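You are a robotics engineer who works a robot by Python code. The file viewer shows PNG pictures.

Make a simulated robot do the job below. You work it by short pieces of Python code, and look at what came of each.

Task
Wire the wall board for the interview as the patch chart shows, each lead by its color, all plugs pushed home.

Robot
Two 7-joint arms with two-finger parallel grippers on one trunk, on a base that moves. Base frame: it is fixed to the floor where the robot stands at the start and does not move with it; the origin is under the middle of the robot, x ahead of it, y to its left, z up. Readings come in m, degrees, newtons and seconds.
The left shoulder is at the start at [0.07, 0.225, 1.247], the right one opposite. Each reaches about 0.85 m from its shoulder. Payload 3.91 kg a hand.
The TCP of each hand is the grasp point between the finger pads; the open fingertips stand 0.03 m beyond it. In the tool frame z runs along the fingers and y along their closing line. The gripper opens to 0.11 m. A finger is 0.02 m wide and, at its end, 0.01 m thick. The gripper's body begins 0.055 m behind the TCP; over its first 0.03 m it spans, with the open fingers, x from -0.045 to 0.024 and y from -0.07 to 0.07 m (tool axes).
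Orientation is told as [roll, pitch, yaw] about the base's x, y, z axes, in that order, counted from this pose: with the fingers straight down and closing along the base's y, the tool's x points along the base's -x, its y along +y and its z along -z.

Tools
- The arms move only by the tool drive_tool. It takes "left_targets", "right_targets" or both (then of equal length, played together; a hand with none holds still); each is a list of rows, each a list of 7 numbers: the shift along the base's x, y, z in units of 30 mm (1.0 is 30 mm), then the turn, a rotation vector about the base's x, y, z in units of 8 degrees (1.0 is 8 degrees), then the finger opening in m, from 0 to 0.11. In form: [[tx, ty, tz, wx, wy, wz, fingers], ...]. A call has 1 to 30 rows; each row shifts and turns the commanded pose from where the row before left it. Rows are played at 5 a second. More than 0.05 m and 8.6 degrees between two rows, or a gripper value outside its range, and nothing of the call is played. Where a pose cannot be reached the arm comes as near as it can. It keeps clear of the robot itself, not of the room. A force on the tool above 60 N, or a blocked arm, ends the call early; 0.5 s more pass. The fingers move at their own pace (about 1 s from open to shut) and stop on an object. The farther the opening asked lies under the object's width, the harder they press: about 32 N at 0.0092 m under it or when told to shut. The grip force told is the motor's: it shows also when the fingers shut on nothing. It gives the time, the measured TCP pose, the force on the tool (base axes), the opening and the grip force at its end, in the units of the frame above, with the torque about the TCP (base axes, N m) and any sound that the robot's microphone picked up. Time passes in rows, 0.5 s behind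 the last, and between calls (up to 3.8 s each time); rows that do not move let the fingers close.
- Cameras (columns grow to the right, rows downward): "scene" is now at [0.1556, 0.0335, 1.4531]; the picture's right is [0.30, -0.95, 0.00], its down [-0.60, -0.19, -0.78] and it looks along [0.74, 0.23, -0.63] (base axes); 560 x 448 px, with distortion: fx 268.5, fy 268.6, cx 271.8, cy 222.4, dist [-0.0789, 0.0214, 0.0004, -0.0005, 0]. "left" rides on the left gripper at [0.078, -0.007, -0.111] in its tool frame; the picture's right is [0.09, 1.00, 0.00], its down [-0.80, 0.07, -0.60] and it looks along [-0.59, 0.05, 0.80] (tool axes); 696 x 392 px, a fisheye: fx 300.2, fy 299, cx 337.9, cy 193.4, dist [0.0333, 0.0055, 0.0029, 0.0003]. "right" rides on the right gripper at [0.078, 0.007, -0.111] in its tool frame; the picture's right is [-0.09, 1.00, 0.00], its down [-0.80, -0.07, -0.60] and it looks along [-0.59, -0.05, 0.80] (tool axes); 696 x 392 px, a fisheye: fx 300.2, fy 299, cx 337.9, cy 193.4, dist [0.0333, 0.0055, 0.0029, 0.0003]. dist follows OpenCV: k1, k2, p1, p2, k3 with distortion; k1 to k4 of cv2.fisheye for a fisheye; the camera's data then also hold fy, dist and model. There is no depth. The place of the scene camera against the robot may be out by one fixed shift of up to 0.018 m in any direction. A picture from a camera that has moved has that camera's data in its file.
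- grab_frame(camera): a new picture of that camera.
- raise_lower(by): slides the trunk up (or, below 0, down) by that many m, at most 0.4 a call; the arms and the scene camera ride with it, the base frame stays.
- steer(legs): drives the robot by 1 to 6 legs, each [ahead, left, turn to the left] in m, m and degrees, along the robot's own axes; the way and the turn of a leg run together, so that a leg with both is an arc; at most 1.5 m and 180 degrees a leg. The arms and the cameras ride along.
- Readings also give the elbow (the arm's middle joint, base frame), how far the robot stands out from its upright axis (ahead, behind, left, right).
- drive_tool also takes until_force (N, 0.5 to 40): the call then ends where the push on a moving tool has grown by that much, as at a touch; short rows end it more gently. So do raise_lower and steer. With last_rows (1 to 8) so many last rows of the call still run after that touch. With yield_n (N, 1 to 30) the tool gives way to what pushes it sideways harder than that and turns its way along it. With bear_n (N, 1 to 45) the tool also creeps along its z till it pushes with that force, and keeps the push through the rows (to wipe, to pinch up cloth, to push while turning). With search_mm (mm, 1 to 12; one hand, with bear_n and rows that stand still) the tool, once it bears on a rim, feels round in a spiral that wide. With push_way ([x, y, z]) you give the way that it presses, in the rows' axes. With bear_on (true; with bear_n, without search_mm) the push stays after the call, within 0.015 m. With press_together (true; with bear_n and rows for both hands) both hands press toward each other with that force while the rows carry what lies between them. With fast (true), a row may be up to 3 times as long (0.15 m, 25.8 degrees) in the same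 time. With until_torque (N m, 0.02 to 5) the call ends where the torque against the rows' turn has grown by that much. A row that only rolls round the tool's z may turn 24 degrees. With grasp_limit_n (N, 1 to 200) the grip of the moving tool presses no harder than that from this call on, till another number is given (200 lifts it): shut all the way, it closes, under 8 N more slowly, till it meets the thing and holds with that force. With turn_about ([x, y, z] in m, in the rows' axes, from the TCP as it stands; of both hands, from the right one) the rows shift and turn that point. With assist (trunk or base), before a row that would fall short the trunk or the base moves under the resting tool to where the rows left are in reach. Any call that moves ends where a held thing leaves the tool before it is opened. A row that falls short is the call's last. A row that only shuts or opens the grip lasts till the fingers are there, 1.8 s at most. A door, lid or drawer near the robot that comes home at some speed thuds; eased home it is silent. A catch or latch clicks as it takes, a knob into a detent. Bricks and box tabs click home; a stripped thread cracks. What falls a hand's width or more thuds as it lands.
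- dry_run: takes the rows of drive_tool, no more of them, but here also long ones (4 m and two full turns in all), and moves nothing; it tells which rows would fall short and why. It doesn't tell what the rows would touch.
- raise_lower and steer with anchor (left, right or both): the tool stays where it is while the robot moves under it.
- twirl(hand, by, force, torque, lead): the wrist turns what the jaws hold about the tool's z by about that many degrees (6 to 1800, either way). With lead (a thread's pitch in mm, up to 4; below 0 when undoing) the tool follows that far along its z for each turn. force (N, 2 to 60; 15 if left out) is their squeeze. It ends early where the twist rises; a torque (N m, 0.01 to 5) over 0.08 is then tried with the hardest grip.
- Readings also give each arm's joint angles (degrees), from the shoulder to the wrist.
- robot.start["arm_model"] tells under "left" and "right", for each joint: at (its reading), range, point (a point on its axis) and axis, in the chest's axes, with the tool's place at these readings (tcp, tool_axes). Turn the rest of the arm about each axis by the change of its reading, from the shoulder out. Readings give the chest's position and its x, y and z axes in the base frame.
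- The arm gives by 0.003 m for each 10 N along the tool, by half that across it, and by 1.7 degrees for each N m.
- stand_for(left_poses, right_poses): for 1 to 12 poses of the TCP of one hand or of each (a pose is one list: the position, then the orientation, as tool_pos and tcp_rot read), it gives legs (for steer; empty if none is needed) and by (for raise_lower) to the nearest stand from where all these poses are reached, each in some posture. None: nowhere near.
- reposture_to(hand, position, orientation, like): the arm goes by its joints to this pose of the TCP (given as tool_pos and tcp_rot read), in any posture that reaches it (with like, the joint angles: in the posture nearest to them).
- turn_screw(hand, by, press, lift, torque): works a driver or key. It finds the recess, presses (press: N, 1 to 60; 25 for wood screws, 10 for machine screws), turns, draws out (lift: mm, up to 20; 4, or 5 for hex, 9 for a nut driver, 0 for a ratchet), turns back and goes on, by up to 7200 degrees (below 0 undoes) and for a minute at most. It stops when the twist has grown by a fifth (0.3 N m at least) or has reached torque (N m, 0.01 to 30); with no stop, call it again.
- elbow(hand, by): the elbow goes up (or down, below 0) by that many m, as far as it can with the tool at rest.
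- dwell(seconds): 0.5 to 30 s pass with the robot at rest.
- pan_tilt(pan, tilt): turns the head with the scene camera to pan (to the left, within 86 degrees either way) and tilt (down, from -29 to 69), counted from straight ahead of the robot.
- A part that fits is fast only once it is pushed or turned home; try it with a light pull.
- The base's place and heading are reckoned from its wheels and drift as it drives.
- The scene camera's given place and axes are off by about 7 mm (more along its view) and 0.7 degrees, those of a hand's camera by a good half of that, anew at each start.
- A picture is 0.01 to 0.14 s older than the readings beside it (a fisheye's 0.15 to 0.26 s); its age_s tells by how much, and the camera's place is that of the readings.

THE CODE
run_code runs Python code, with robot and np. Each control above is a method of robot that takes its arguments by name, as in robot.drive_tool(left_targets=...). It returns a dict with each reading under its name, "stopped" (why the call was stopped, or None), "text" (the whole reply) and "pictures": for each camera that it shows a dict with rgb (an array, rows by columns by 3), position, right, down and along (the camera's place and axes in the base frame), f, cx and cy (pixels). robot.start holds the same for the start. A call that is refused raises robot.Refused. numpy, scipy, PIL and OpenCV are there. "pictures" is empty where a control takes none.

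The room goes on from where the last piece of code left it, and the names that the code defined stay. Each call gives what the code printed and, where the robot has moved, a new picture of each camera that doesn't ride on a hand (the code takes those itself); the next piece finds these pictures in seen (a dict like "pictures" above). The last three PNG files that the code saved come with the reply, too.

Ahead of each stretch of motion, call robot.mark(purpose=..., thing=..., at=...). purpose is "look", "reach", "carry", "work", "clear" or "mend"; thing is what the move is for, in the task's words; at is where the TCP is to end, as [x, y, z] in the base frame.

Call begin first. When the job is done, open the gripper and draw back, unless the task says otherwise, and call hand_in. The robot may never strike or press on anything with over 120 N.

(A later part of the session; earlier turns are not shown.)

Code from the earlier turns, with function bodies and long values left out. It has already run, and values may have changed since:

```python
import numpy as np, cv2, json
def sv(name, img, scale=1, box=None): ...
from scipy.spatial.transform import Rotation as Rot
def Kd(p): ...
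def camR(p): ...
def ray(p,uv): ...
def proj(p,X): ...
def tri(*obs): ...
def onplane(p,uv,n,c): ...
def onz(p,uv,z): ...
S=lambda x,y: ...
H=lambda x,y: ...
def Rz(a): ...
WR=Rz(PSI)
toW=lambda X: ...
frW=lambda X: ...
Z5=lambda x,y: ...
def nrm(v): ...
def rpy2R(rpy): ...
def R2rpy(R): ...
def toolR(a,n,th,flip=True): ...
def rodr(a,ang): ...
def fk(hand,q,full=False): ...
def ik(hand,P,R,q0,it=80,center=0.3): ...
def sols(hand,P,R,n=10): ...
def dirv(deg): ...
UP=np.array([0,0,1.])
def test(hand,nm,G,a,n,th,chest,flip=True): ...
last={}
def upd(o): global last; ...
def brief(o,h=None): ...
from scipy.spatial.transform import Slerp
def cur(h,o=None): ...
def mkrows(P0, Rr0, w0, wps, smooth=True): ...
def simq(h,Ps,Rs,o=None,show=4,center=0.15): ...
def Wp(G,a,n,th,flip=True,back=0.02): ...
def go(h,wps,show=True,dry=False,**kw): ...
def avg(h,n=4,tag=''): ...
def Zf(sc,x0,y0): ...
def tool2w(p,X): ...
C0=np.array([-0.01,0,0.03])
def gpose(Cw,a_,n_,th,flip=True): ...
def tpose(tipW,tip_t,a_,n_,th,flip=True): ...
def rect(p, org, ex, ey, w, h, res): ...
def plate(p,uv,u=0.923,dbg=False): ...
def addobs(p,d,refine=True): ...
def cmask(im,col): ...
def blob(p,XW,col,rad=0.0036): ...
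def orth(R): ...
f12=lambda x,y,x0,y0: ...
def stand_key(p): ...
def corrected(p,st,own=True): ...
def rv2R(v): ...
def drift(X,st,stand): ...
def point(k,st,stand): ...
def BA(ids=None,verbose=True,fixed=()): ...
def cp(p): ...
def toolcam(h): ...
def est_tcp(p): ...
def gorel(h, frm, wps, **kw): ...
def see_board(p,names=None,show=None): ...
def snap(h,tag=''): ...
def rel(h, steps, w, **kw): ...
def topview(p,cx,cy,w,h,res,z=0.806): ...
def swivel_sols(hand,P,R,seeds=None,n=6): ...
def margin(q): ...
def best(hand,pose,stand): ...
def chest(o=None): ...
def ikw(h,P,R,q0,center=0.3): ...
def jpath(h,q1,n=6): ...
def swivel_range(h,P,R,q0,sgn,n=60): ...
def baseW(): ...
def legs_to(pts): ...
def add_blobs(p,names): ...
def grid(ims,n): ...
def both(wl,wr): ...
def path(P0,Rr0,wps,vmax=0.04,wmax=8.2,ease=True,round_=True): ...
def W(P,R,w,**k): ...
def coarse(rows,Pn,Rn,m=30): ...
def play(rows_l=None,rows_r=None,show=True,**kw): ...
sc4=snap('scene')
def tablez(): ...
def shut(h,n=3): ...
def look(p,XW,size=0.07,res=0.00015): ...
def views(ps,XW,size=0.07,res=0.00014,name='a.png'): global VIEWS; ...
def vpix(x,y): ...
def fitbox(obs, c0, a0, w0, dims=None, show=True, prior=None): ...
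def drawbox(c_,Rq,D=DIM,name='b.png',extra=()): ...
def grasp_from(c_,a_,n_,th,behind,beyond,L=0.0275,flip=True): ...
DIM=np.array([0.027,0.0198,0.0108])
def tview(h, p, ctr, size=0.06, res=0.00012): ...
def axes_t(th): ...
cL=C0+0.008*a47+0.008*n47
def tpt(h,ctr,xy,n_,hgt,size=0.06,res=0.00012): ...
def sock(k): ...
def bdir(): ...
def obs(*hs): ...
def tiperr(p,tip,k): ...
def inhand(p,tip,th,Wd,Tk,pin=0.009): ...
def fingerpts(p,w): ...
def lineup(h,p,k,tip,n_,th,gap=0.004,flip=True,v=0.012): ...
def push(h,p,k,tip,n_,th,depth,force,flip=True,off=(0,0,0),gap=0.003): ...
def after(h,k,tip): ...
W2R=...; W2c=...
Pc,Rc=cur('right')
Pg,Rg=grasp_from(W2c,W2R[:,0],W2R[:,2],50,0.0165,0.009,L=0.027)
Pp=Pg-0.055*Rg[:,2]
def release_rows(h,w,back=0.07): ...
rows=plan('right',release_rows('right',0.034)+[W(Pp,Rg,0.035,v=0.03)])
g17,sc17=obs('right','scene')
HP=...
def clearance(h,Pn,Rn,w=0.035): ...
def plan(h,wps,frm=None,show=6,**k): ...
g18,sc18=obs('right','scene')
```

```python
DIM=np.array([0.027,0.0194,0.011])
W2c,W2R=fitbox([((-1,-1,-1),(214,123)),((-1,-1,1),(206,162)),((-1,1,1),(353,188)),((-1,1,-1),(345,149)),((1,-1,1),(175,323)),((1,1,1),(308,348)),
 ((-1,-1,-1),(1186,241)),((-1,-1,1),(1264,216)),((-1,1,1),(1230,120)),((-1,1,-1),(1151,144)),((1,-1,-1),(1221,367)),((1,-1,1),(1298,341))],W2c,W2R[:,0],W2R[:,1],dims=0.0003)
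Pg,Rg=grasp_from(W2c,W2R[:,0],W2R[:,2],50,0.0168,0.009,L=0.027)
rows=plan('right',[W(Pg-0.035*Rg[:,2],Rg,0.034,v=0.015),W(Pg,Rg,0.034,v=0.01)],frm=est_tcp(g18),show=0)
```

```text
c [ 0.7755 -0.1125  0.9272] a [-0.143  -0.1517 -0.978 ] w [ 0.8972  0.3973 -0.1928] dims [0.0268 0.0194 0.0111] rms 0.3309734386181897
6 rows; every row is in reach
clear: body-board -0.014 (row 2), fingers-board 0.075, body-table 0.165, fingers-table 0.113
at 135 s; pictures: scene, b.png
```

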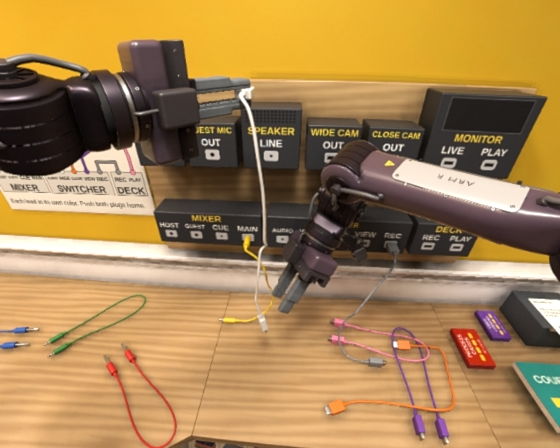

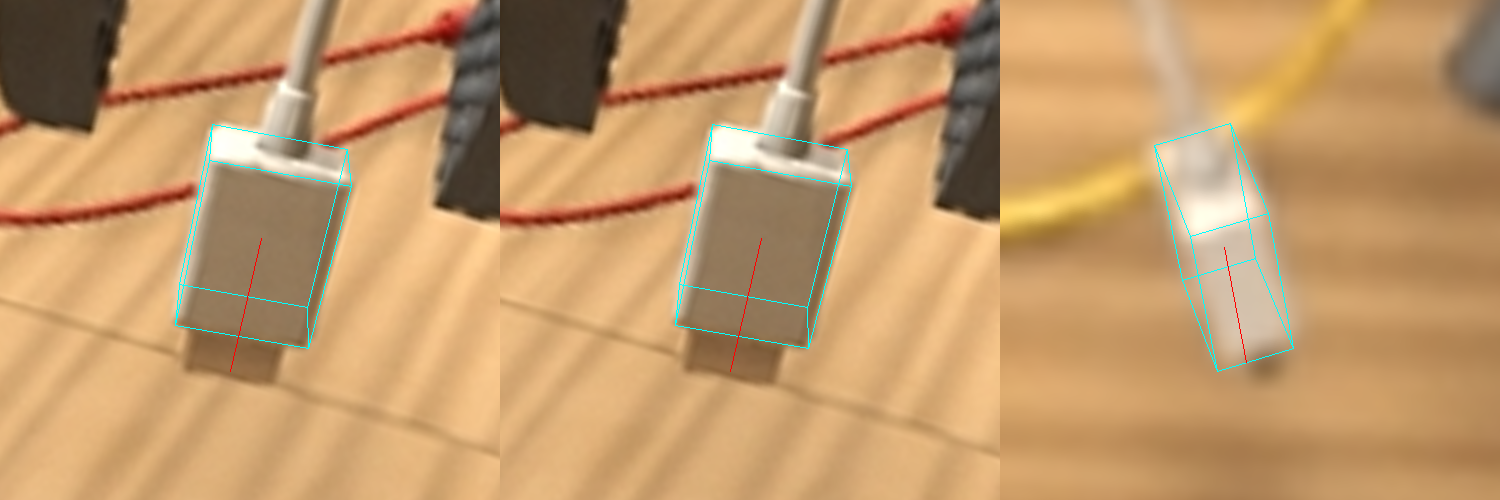

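```python
for nm,(P,R) in dict(now=est_tcp(g18),mid=(Pg-0.035*Rg[:,2],Rg),end=(Pg,Rg)).items():
    B=toW(P+HP@R.T); i=B[:,0].argmax(); print(nm,'body',HP[i],B[i],'wrist',toW(P-0.13*R[:,2]),toW(P-0.19*R[:,2]))
for q in [(740,510),(740,545),(740,620)]: pass
Sc=cp(sc4)
print('lower box top front',toW(onplane(Sc,(340,217.5),WR[:,0],0.908)),'bottom',toW(onplane(Sc,(340,249.5),WR[:,0],0.908)),'upper bottom',toW(onplane(Sc,(330,170.5),WR[:,0],0.908)))
sv('s.png',sc18['rgb'],7,(250,130,420,340))
```

```text
now body [ 0.024 -0.07  -0.1  ] [ 0.904  -0.198   1.0505] wrist [ 0.8447 -0.2157  1.101 ] [ 0.8647 -0.243   1.1505]
mid body [ 0.024 -0.07  -0.1  ] [ 0.9052 -0.1797  1.0289] wrist [ 0.8482 -0.2025  1.08  ] [ 0.8709 -0.2305  1.128 ]
end body [ 0.024 -0.07  -0.1  ] [ 0.8919 -0.1635  1.0009] wrist [ 0.835  -0.1863  1.052 ] [ 0.8577 -0.2142  1.1   ]
lower box top front [ 0.908  -0.2561  1.0954] bottom [ 0.908  -0.2671  1.0152] upper bottom [ 0.908  -0.2254  1.1928]
at 135 s; pictures: s.png
```

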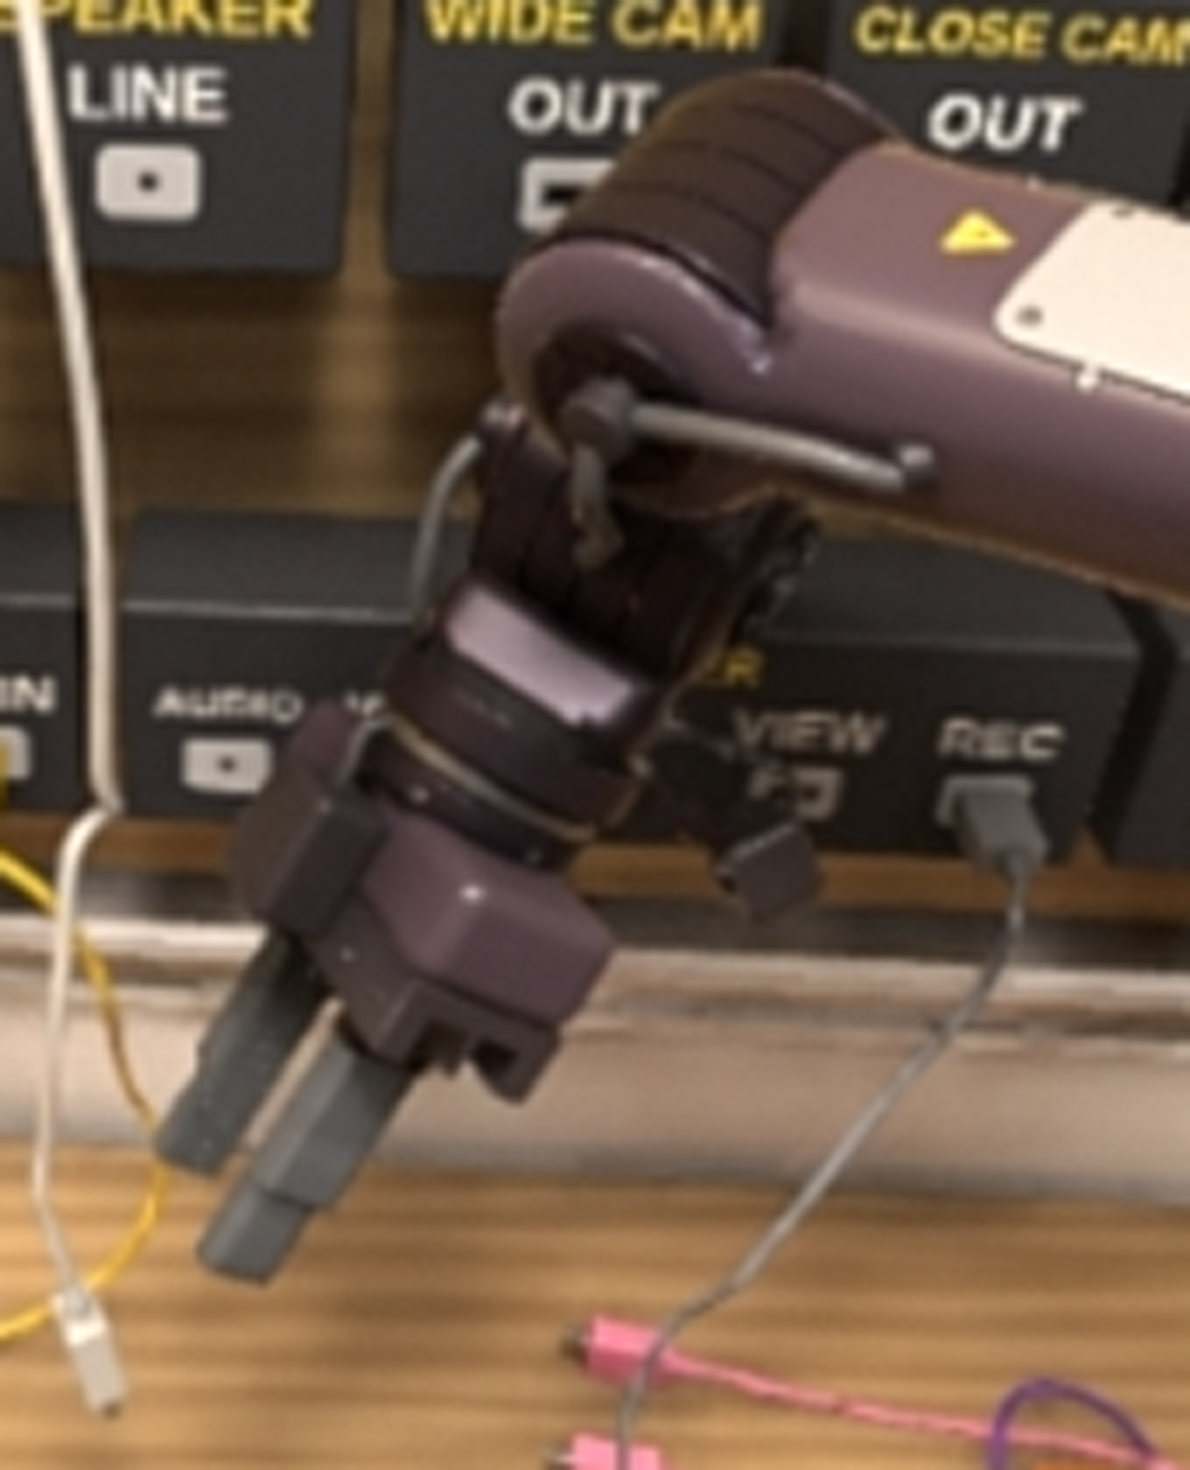

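```python
fr=est_tcp(g18); Rk=fr[1]
Pk=Pg+Rg@C0-Rk@C0
print(np.degrees(Rot.from_matrix(Rk.T@Rg).as_rotvec()))
rows=plan('right',[W(Pk,Rk,0.034,v=0.005)],frm=fr,show=0)
o=play(None,rows,until_force=4)
g19,sc19=obs('right','scene')
views([cp(g19),cp(sc19)],W2c); drawbox(W2c,W2R,DIM)
```

```text
[-2.4275 -1.8107 -2.7211]
12 rows; every row is in reach
clear: body-board -0.009 (row 0), fingers-board 0.075, body-table 0.169, fingers-table 0.114
t=137.5 stopped=None
 right W=[ 0.7839 -0.1246  0.9497] rpy=[12.2, -32.0, 116.5] F=[-0.3 -0.7 -0.8] M=[ 0.02 -0.01  0.04] w=0.0341 g=0.1 q=[99, 15, -102, 74, -65, 42, 50]
 right joints allow a turn about the tool's z of: [130.0, -260.0]
[[], ['host', 'guest', 'cue', 'audio', 'view', 'guestmic', 'speaker', 'widecam', 'closecam', 'live', 'mplay']]
at 138 s; pictures: scene, a.png, b.png
```

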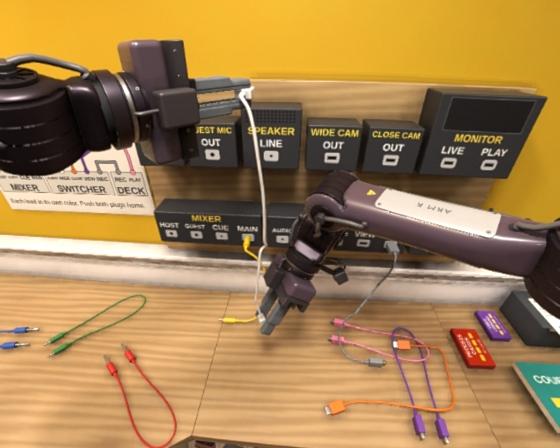

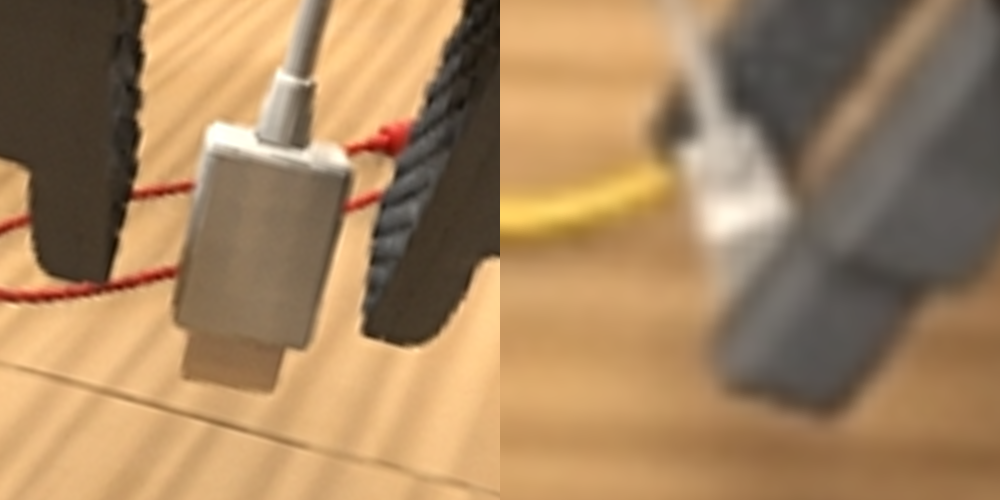

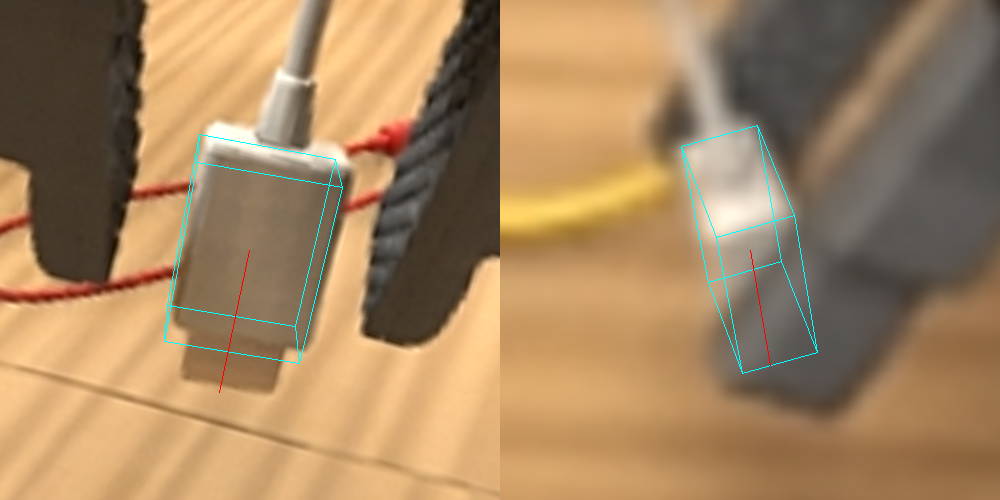

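```python
o=shut('right')
g20,sc20=obs('right','scene')
views([cp(g20),cp(sc20)],W2c,size=0.06,res=0.0001)
def ih(h,p,name='b.png'):
    sv(name,tview(h,p,cL,0.06,0.00006)[0])
ih('right',g20)
```

```text
t=138.7 stopped=None
 right W=[ 0.7843 -0.1246  0.95  ] rpy=[12.2, -32.1, 116.4] F=[0.6 0.1 0.1] M=[-0.   -0.02  0.  ] w=0.0190 g=31.9 q=[99, 15, -102, 73, -66, 42, 50]
 right joints allow a turn about the tool's z of: [130.0, -260.0]
[[], ['host', 'guest', 'cue', 'audio', 'view', 'guestmic', 'speaker', 'widecam', 'closecam', 'live', 'mplay']]
at 139 s; pictures: scene, a.png, b.png
```

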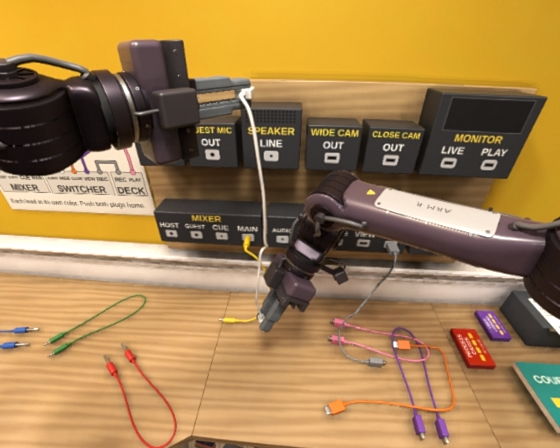

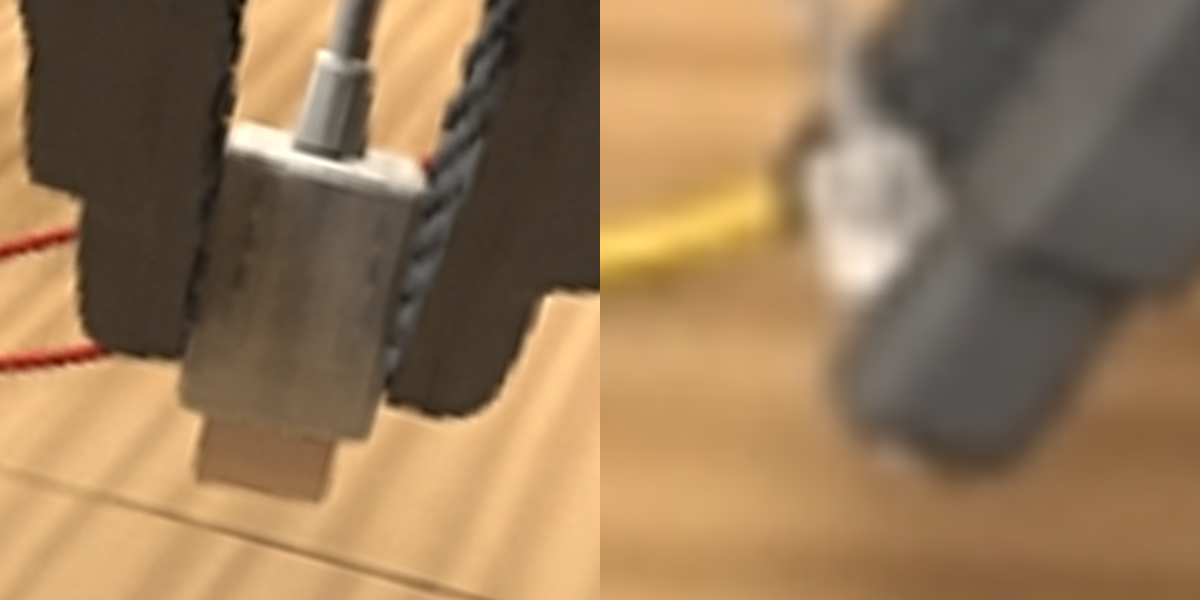

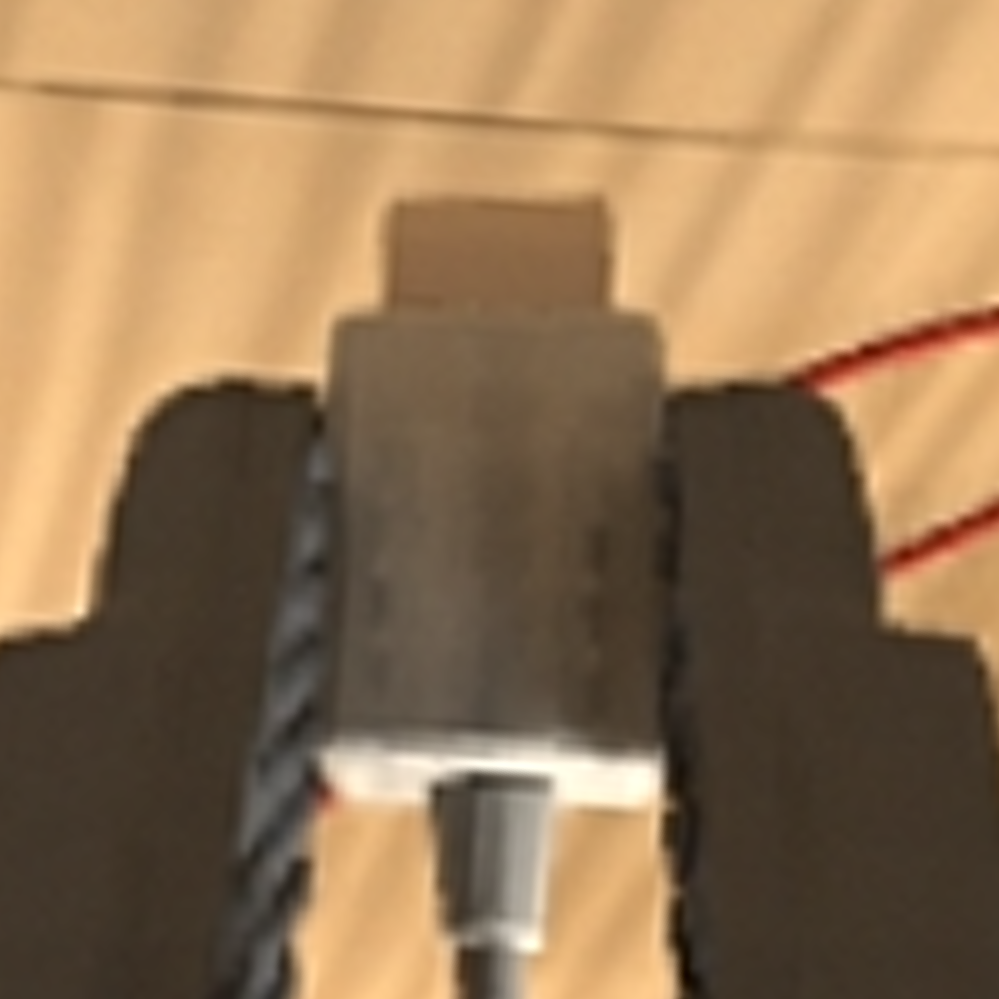

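```python
def rel_plug(p,c_,Rq):
    P_,R_=est_tcp(p); ct=R_.T@(frW(c_)-P_); at=R_.T@frW(Rq[:,0]); th=np.degrees(np.arctan2(at[2],at[0])); a_,n_=axes_t(th)
    print('theta',th,'a_y',at[1],'centre a,n,y',(ct-C0)@a_,(ct-C0)@n_,ct[1]); return th,(ct-C0)@n_
th_,hx=rel_plug(g19,W2c,W2R)
def tip_from(h,th,hx,front_xy,half,pin=0.009,res=0.00006,y=None):
    a_,n_=axes_t(th); X=tpt(h,cL,front_xy,n_,hx+half,0.06,res); af=(X-C0)@a_
    print('front a',af,'y',X[1]); return C0+a_*(af+pin)+n_*hx+np.array([0,X[1] if y is None else y,0])
thW2=47.5; a_,n_=axes_t(thW2)
for nm,xy,dh in [('tip',(498,198),0.002),('front',(498,312),0.0055),('rear',(498,744),0.0055),('rearbot',(498,805),-0.0055)]:
    X=tpt('right',cL,xy,n_,hx+dh,0.06,0.00006); print(nm,round((X-C0)@a_,4),round(X[1],4))
```

```text
theta 51.9084783961431 a_y 0.006715223313407546 centre a,n,y 0.004514349799549722 0.009649979936980583 -0.0008072446729301095
tip 0.0262 -0.0001
front 0.017 0.0
rear -0.0091 0.0002
rearbot -0.0099 -0.0
at 139 s; pictures: none, as the robot has not moved
```

```python
thW2=49.5; tipW2=tip_from('right',thW2,0.0097,(498,312),0.0055)
Pc,Rc=cur('right'); aW=bdir()
P3,R3=tpose(sock('wide')-0.035*aW,tipW2,aW,UP,thW2)
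Rm=Slerp([0,1],Rot.from_matrix([Rc,R3]))(0.5).as_matrix()
rr=plan('right',[W(frW([0.77,-0.165,1.01]),Rm,0,v=0.02),W(P3,R3,0,v=0.02)])
robot.mark(purpose='carry',thing='white lead to SWITCHER WIDE',at=list(P3+frW([0.044,0,0])))
o=play(None,rr)
g21,h21,sc21=obs('right','left','scene'); print(tiperr(g21,tipW2,'wide'))
sv('r.png',g21['rgb'],2); sv('s.png',sc21['rgb'],3.5,(160,40,560,440))
c_,A,N=inhand(g21,tipW2,thW2,0,0)
views([cp(h21),cp(g21)],c_+A*0.01,size=0.07,res=0.0001); drawbox(c_,np.c_[A,np.cross(N,A),N],DIM,extra=fingerpts(g21,0.019))
```

```text
front a 0.016762113890118842 y 9.274857759954298e-06
14 rows; every row is in reach
clear: body-board 0.010 (row 0), fingers-board 0.047, body-table 0.170, fingers-table 0.115
0 [ 100   14 -104   72  -64   43   50] 0.0 elb [ 0.65 -0.45  1.21]
6 [ 120   13 -110   93  -69   24   35] 0.0 elb [ 0.62 -0.44  1.31]
12 [ 126   14 -111  107  -72   -9   13] 0.0 elb [ 0.6  -0.45  1.33]
14 [ 124   18 -110  111  -72  -23    2] 0.0 elb [ 0.6  -0.47  1.32]
t=142.0 stopped=None
 right W=[ 0.8281 -0.1961  1.0526] rpy=[0.8, 49.4, -165.5] F=[-0.1  0.  -0.4] M=[0.04 0.04 0.03] w=0.0190 g=32.0 q=[136, 12, -122, 114, -61, -16, 8]
 right joints allow a turn about the tool's z of: [170.0, -190.0]
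[['host', 'guest', 'cue', 'audio', 'wide', 'close', 'view', 'drec'], ['audio', 'wide', 'close', 'speaker', 'widecam'], ['host', 'guest', 'cue', 'guestmic', 'widecam']]
[-0.0368 -0.0004 -0.0009]
at 142 s; pictures: scene, s.png, a.png, b.png
```

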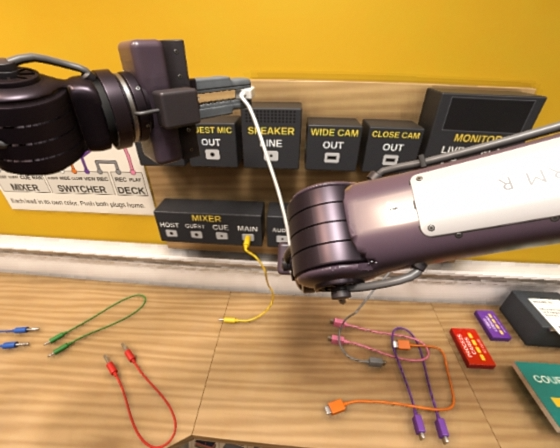

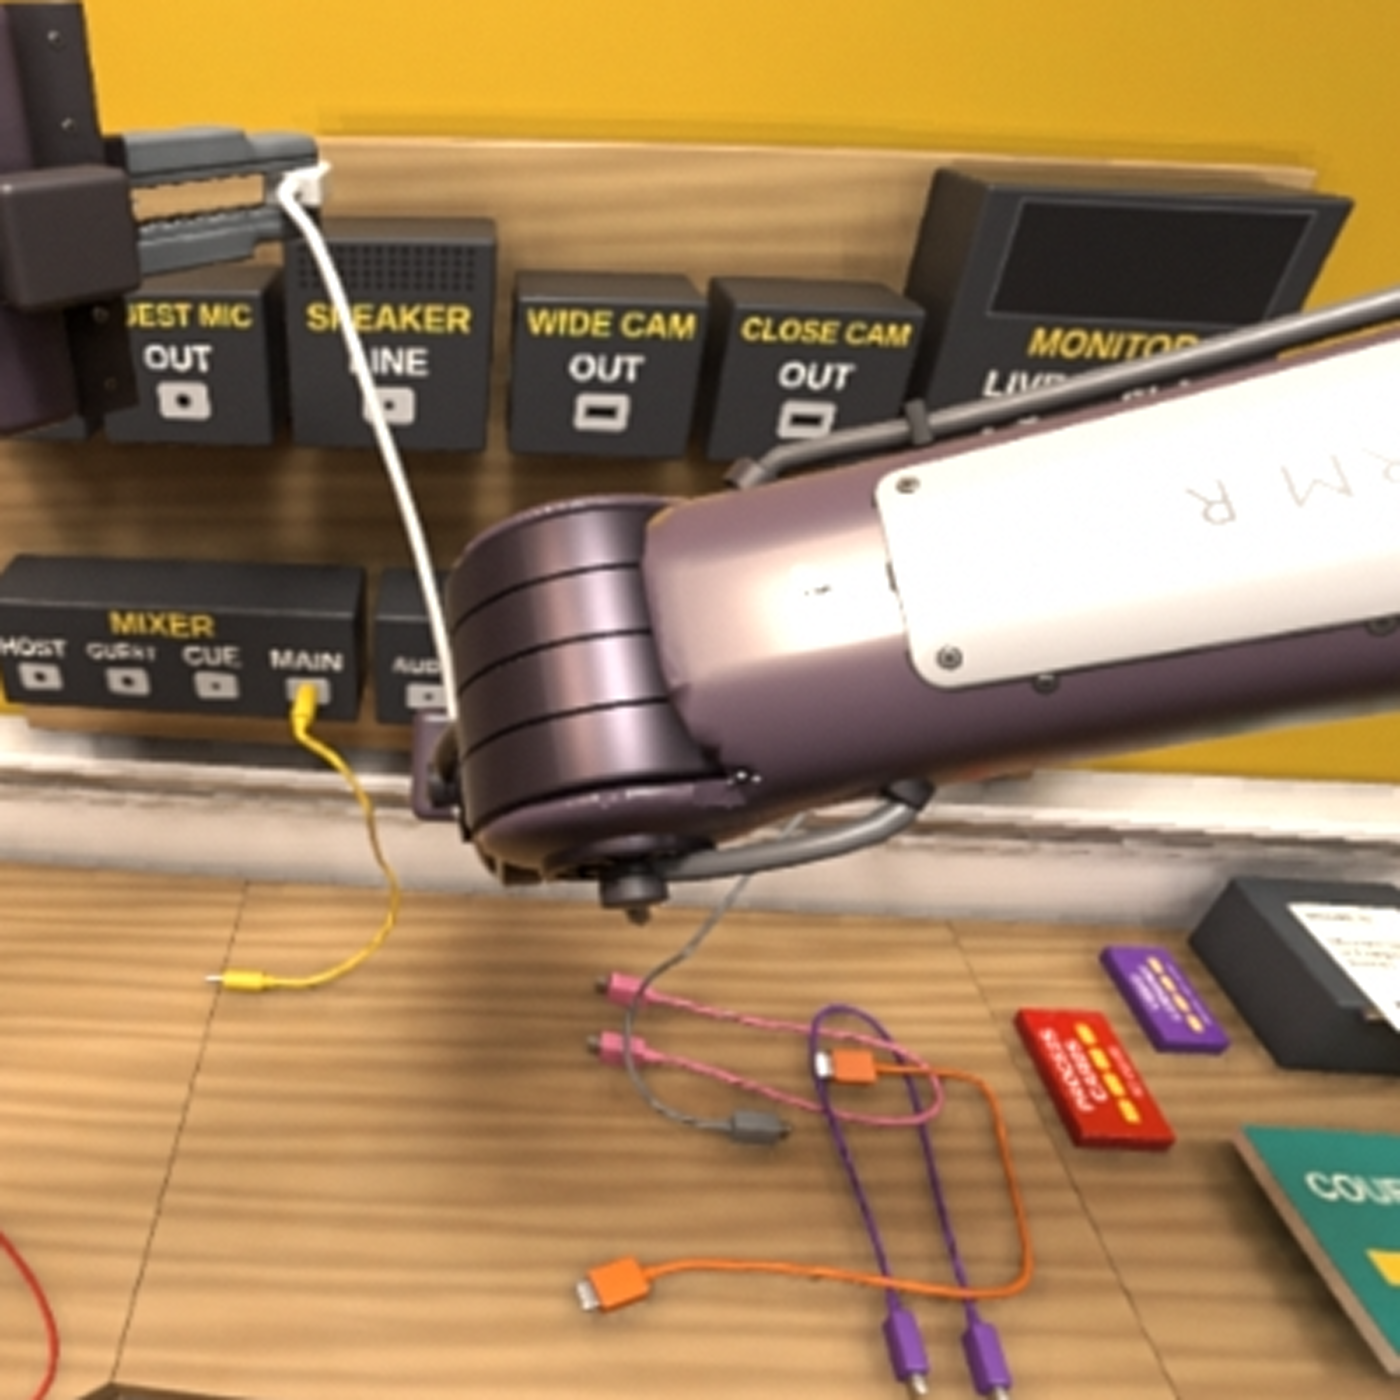

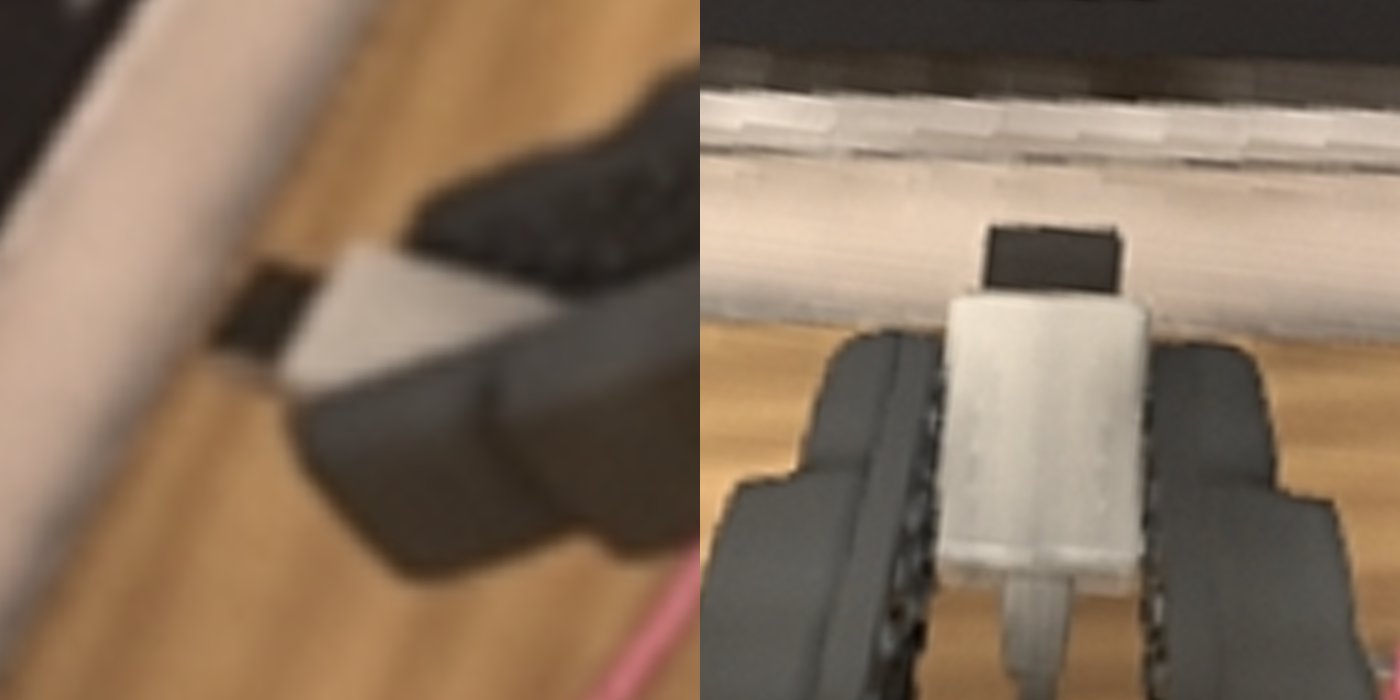

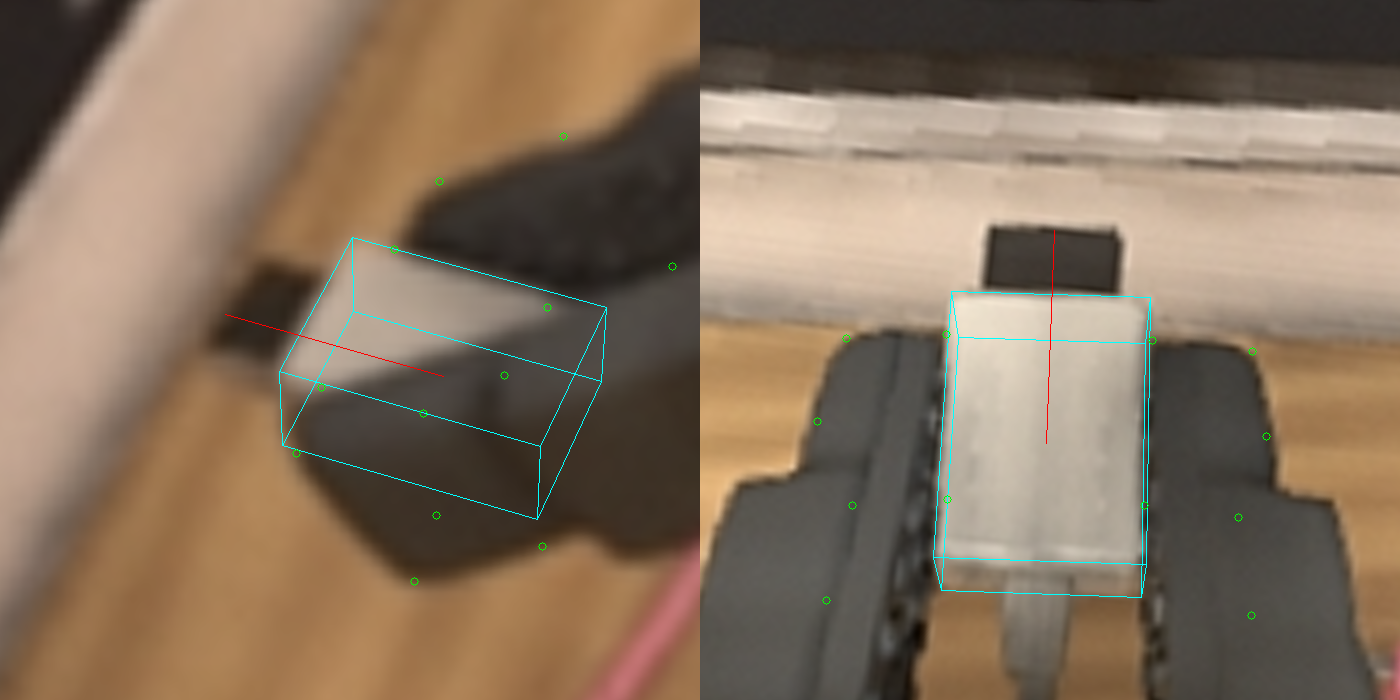

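```python
aW=bdir(); P,R=tpose(sock('wide')-0.004*aW,tipW2,aW,UP,thW2)
rr=path(*est_tcp(g21),[W(P,R,0,v=0.011)])[0]
Pl,Rl=cur('left'); rl=path(Pl,Rl,[W(Pl+frW([0.01,0,-0.04]),Rl,0,n=len(rr))])[0]
o=play(rl,rr)
g22,=obs('right'); print(tiperr(g22,tipW2,'wide')); sv('b.png',g22['rgb'],8,(270,70,420,200))
g23=push('right',g22,'wide',tipW2,UP,thW2,0.010,6)
```

```text
t=143.8 stopped=None
 left W=[ 0.7995 -0.079   1.289 ] rpy=[90.0, -0.1, -119.6] F=[-0.6 -0.9 -0.5] M=[ 0.02  0.01 -0.01] w=0.0110 g=31.8 q=[60, 53, -22, 127, -48, -16, 9]
 right W=[ 0.8618 -0.1973  1.0525] rpy=[-0.1, 49.5, -166.3] F=[-0.2 -0.9 -0.2] M=[ 0.01 -0.02  0.01] w=0.0190 g=31.6 q=[133, 12, -124, 107, -58, -16, 3]
 left joints allow a turn about the tool's z of: [190.0, -170.0] | right joints allow a turn about the tool's z of: [180.0, -190.0]
[['host', 'guest', 'cue', 'audio', 'close', 'view', 'drec']]
[-0.0024 -0.0003  0.0006]
t=145.6 stopped=stopped in row 7 (right hand): the force on the tool changed by as much as was asked; the commanded pose now lies on the row's line, as far along as the tool got
 right W=[ 0.8663 -0.1968  1.0524] rpy=[-0.2, 49.5, -166.3] F=[-1.5 -0.7 -1. ] M=[-0.01  0.04 -0.01] w=0.0190 g=31.7 q=[133, 11, -124, 106, -57, -16, 2]
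 right joints allow a turn about the tool's z of: [180.0, -190.0] | stopped in row 7 (right hand): the force on the tool changed by as much as was asked; the commanded pose now lies on the row's line, as far along as the tool got
['host', 'guest', 'cue', 'audio', 'close', 'view', 'drec']
tip err [ 0.0024  0.0002 -0.0004]
at 146 s; pictures: scene, b.png, a.png
```

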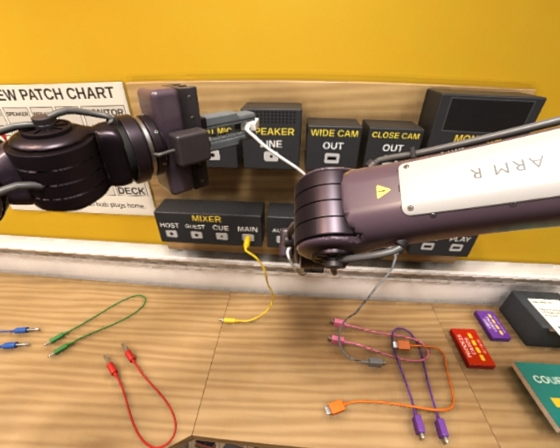

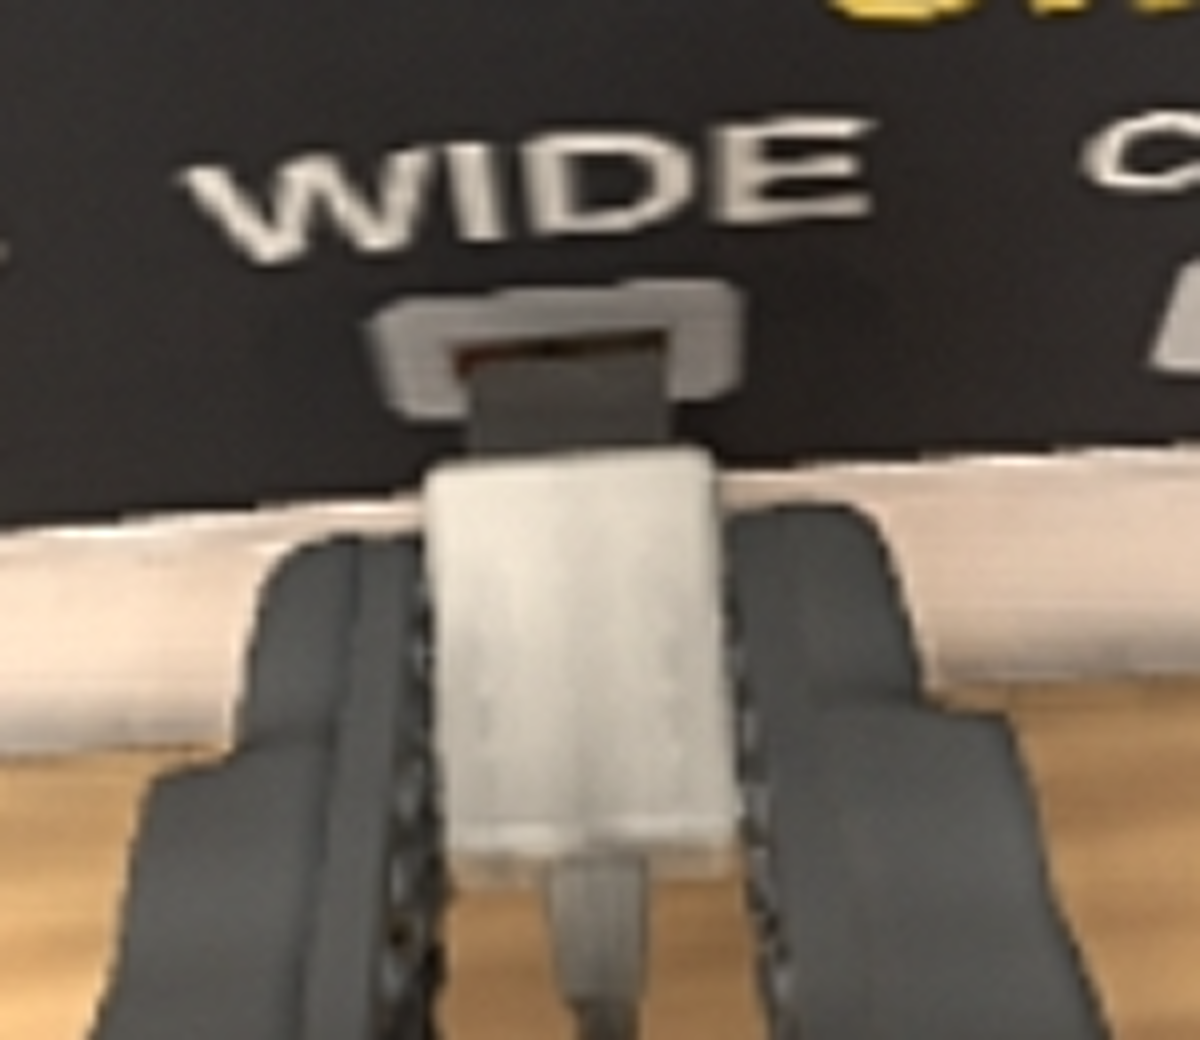

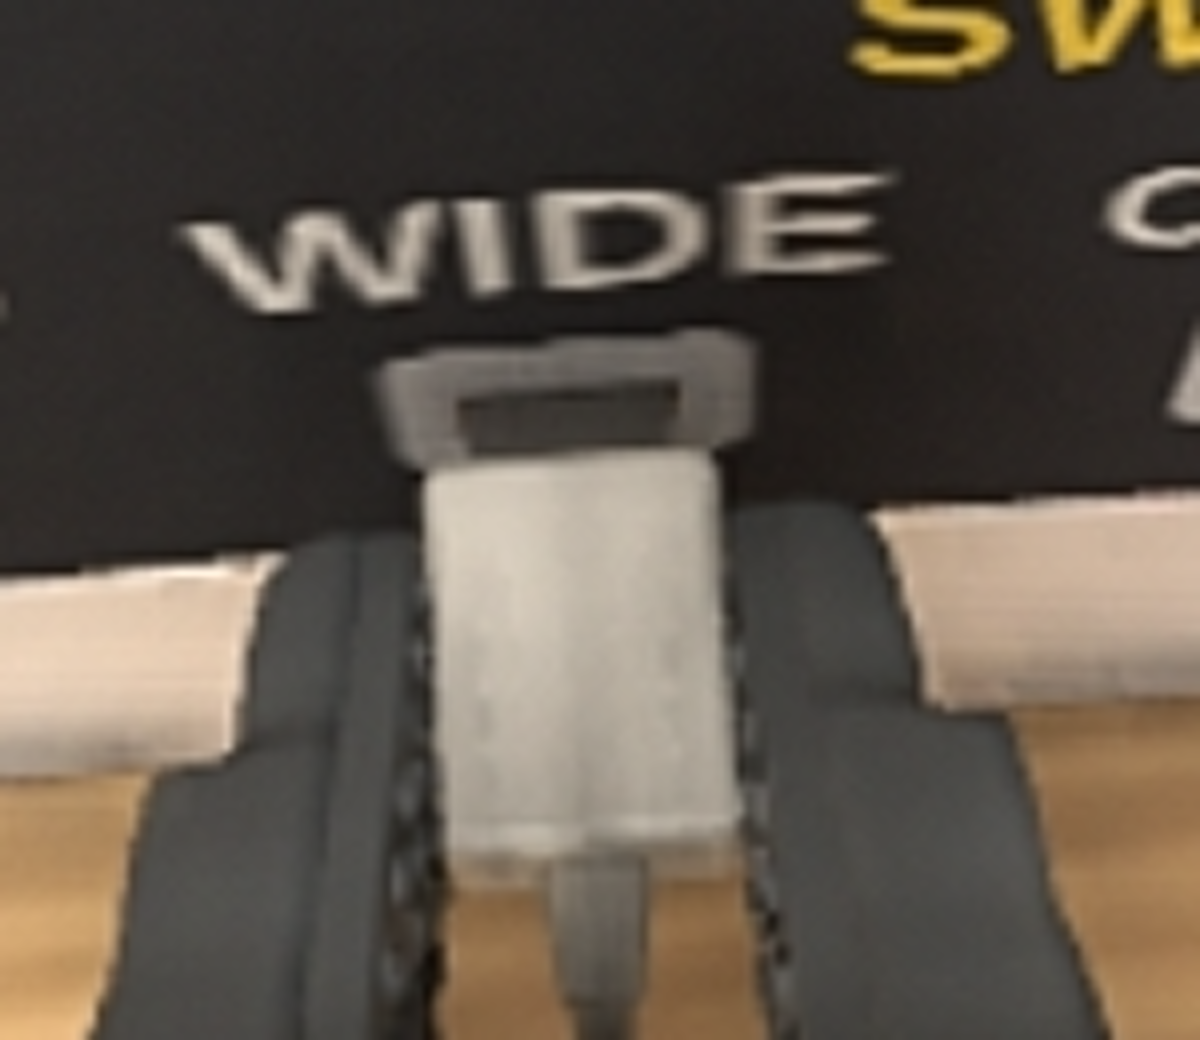

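```python
def home(h,k,tip,dist=0.014,side=True,force=24):
    F=toW(last[h+'_contact_force']); adj=np.array([0,F[1],F[2]])*0.0003*side; aW=bdir()
    o=rel(h,[(adj+aW*0.001,1),(aW*(dist-0.001),7)],0.0,until_force=force)
    snapd='snap' in o['text'] or 'click' in o['text']
    if not snapd: return after(h,k,tip)
    F=toW(last[h+'_contact_force']); back=max(-F[0],0)/1.9*0.001+0.0014
    o=rel(h,[(-aW*back,2),([0,0,0],2)],0.0); return after(h,k,tip)
g24=home('right','wide',tipW2)
h24,sc24=obs('left','scene'); sv('l.png',h24['rgb'],2)
```

```text
t=147.5 stopped=None
 right W=[ 0.8721 -0.1973  1.052 ] rpy=[0.2, 48.9, -165.8] F=[-15.   -0.2   0.2] M=[-0.01  0.3   0.04] w=0.0190 g=32.0 q=[132, 11, -125, 104, -56, -14, 0]
 right joints allow a turn about the tool's z of: [190.0, -180.0] | heard: snap
t=148.5 stopped=None
 right W=[ 0.8718 -0.1973  1.0515] rpy=[-0.1, 49.6, -166.0] F=[ 2.8  0.1 -0.5] M=[ 0.03 -0.02  0.07] w=0.0190 g=32.2 q=[133, 12, -124, 106, -56, -16, 1]
 right joints allow a turn about the tool's z of: [180.0, -190.0]
['host', 'guest', 'cue', 'audio', 'close', 'view', 'drec']
tip err [ 0.0081  0.0003 -0.0002]
[['audio', 'close', 'speaker', 'widecam'], ['host', 'guest', 'cue', 'drec', 'dplay', 'widecam']]
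at 148 s; pictures: scene, a.png, l.png
```

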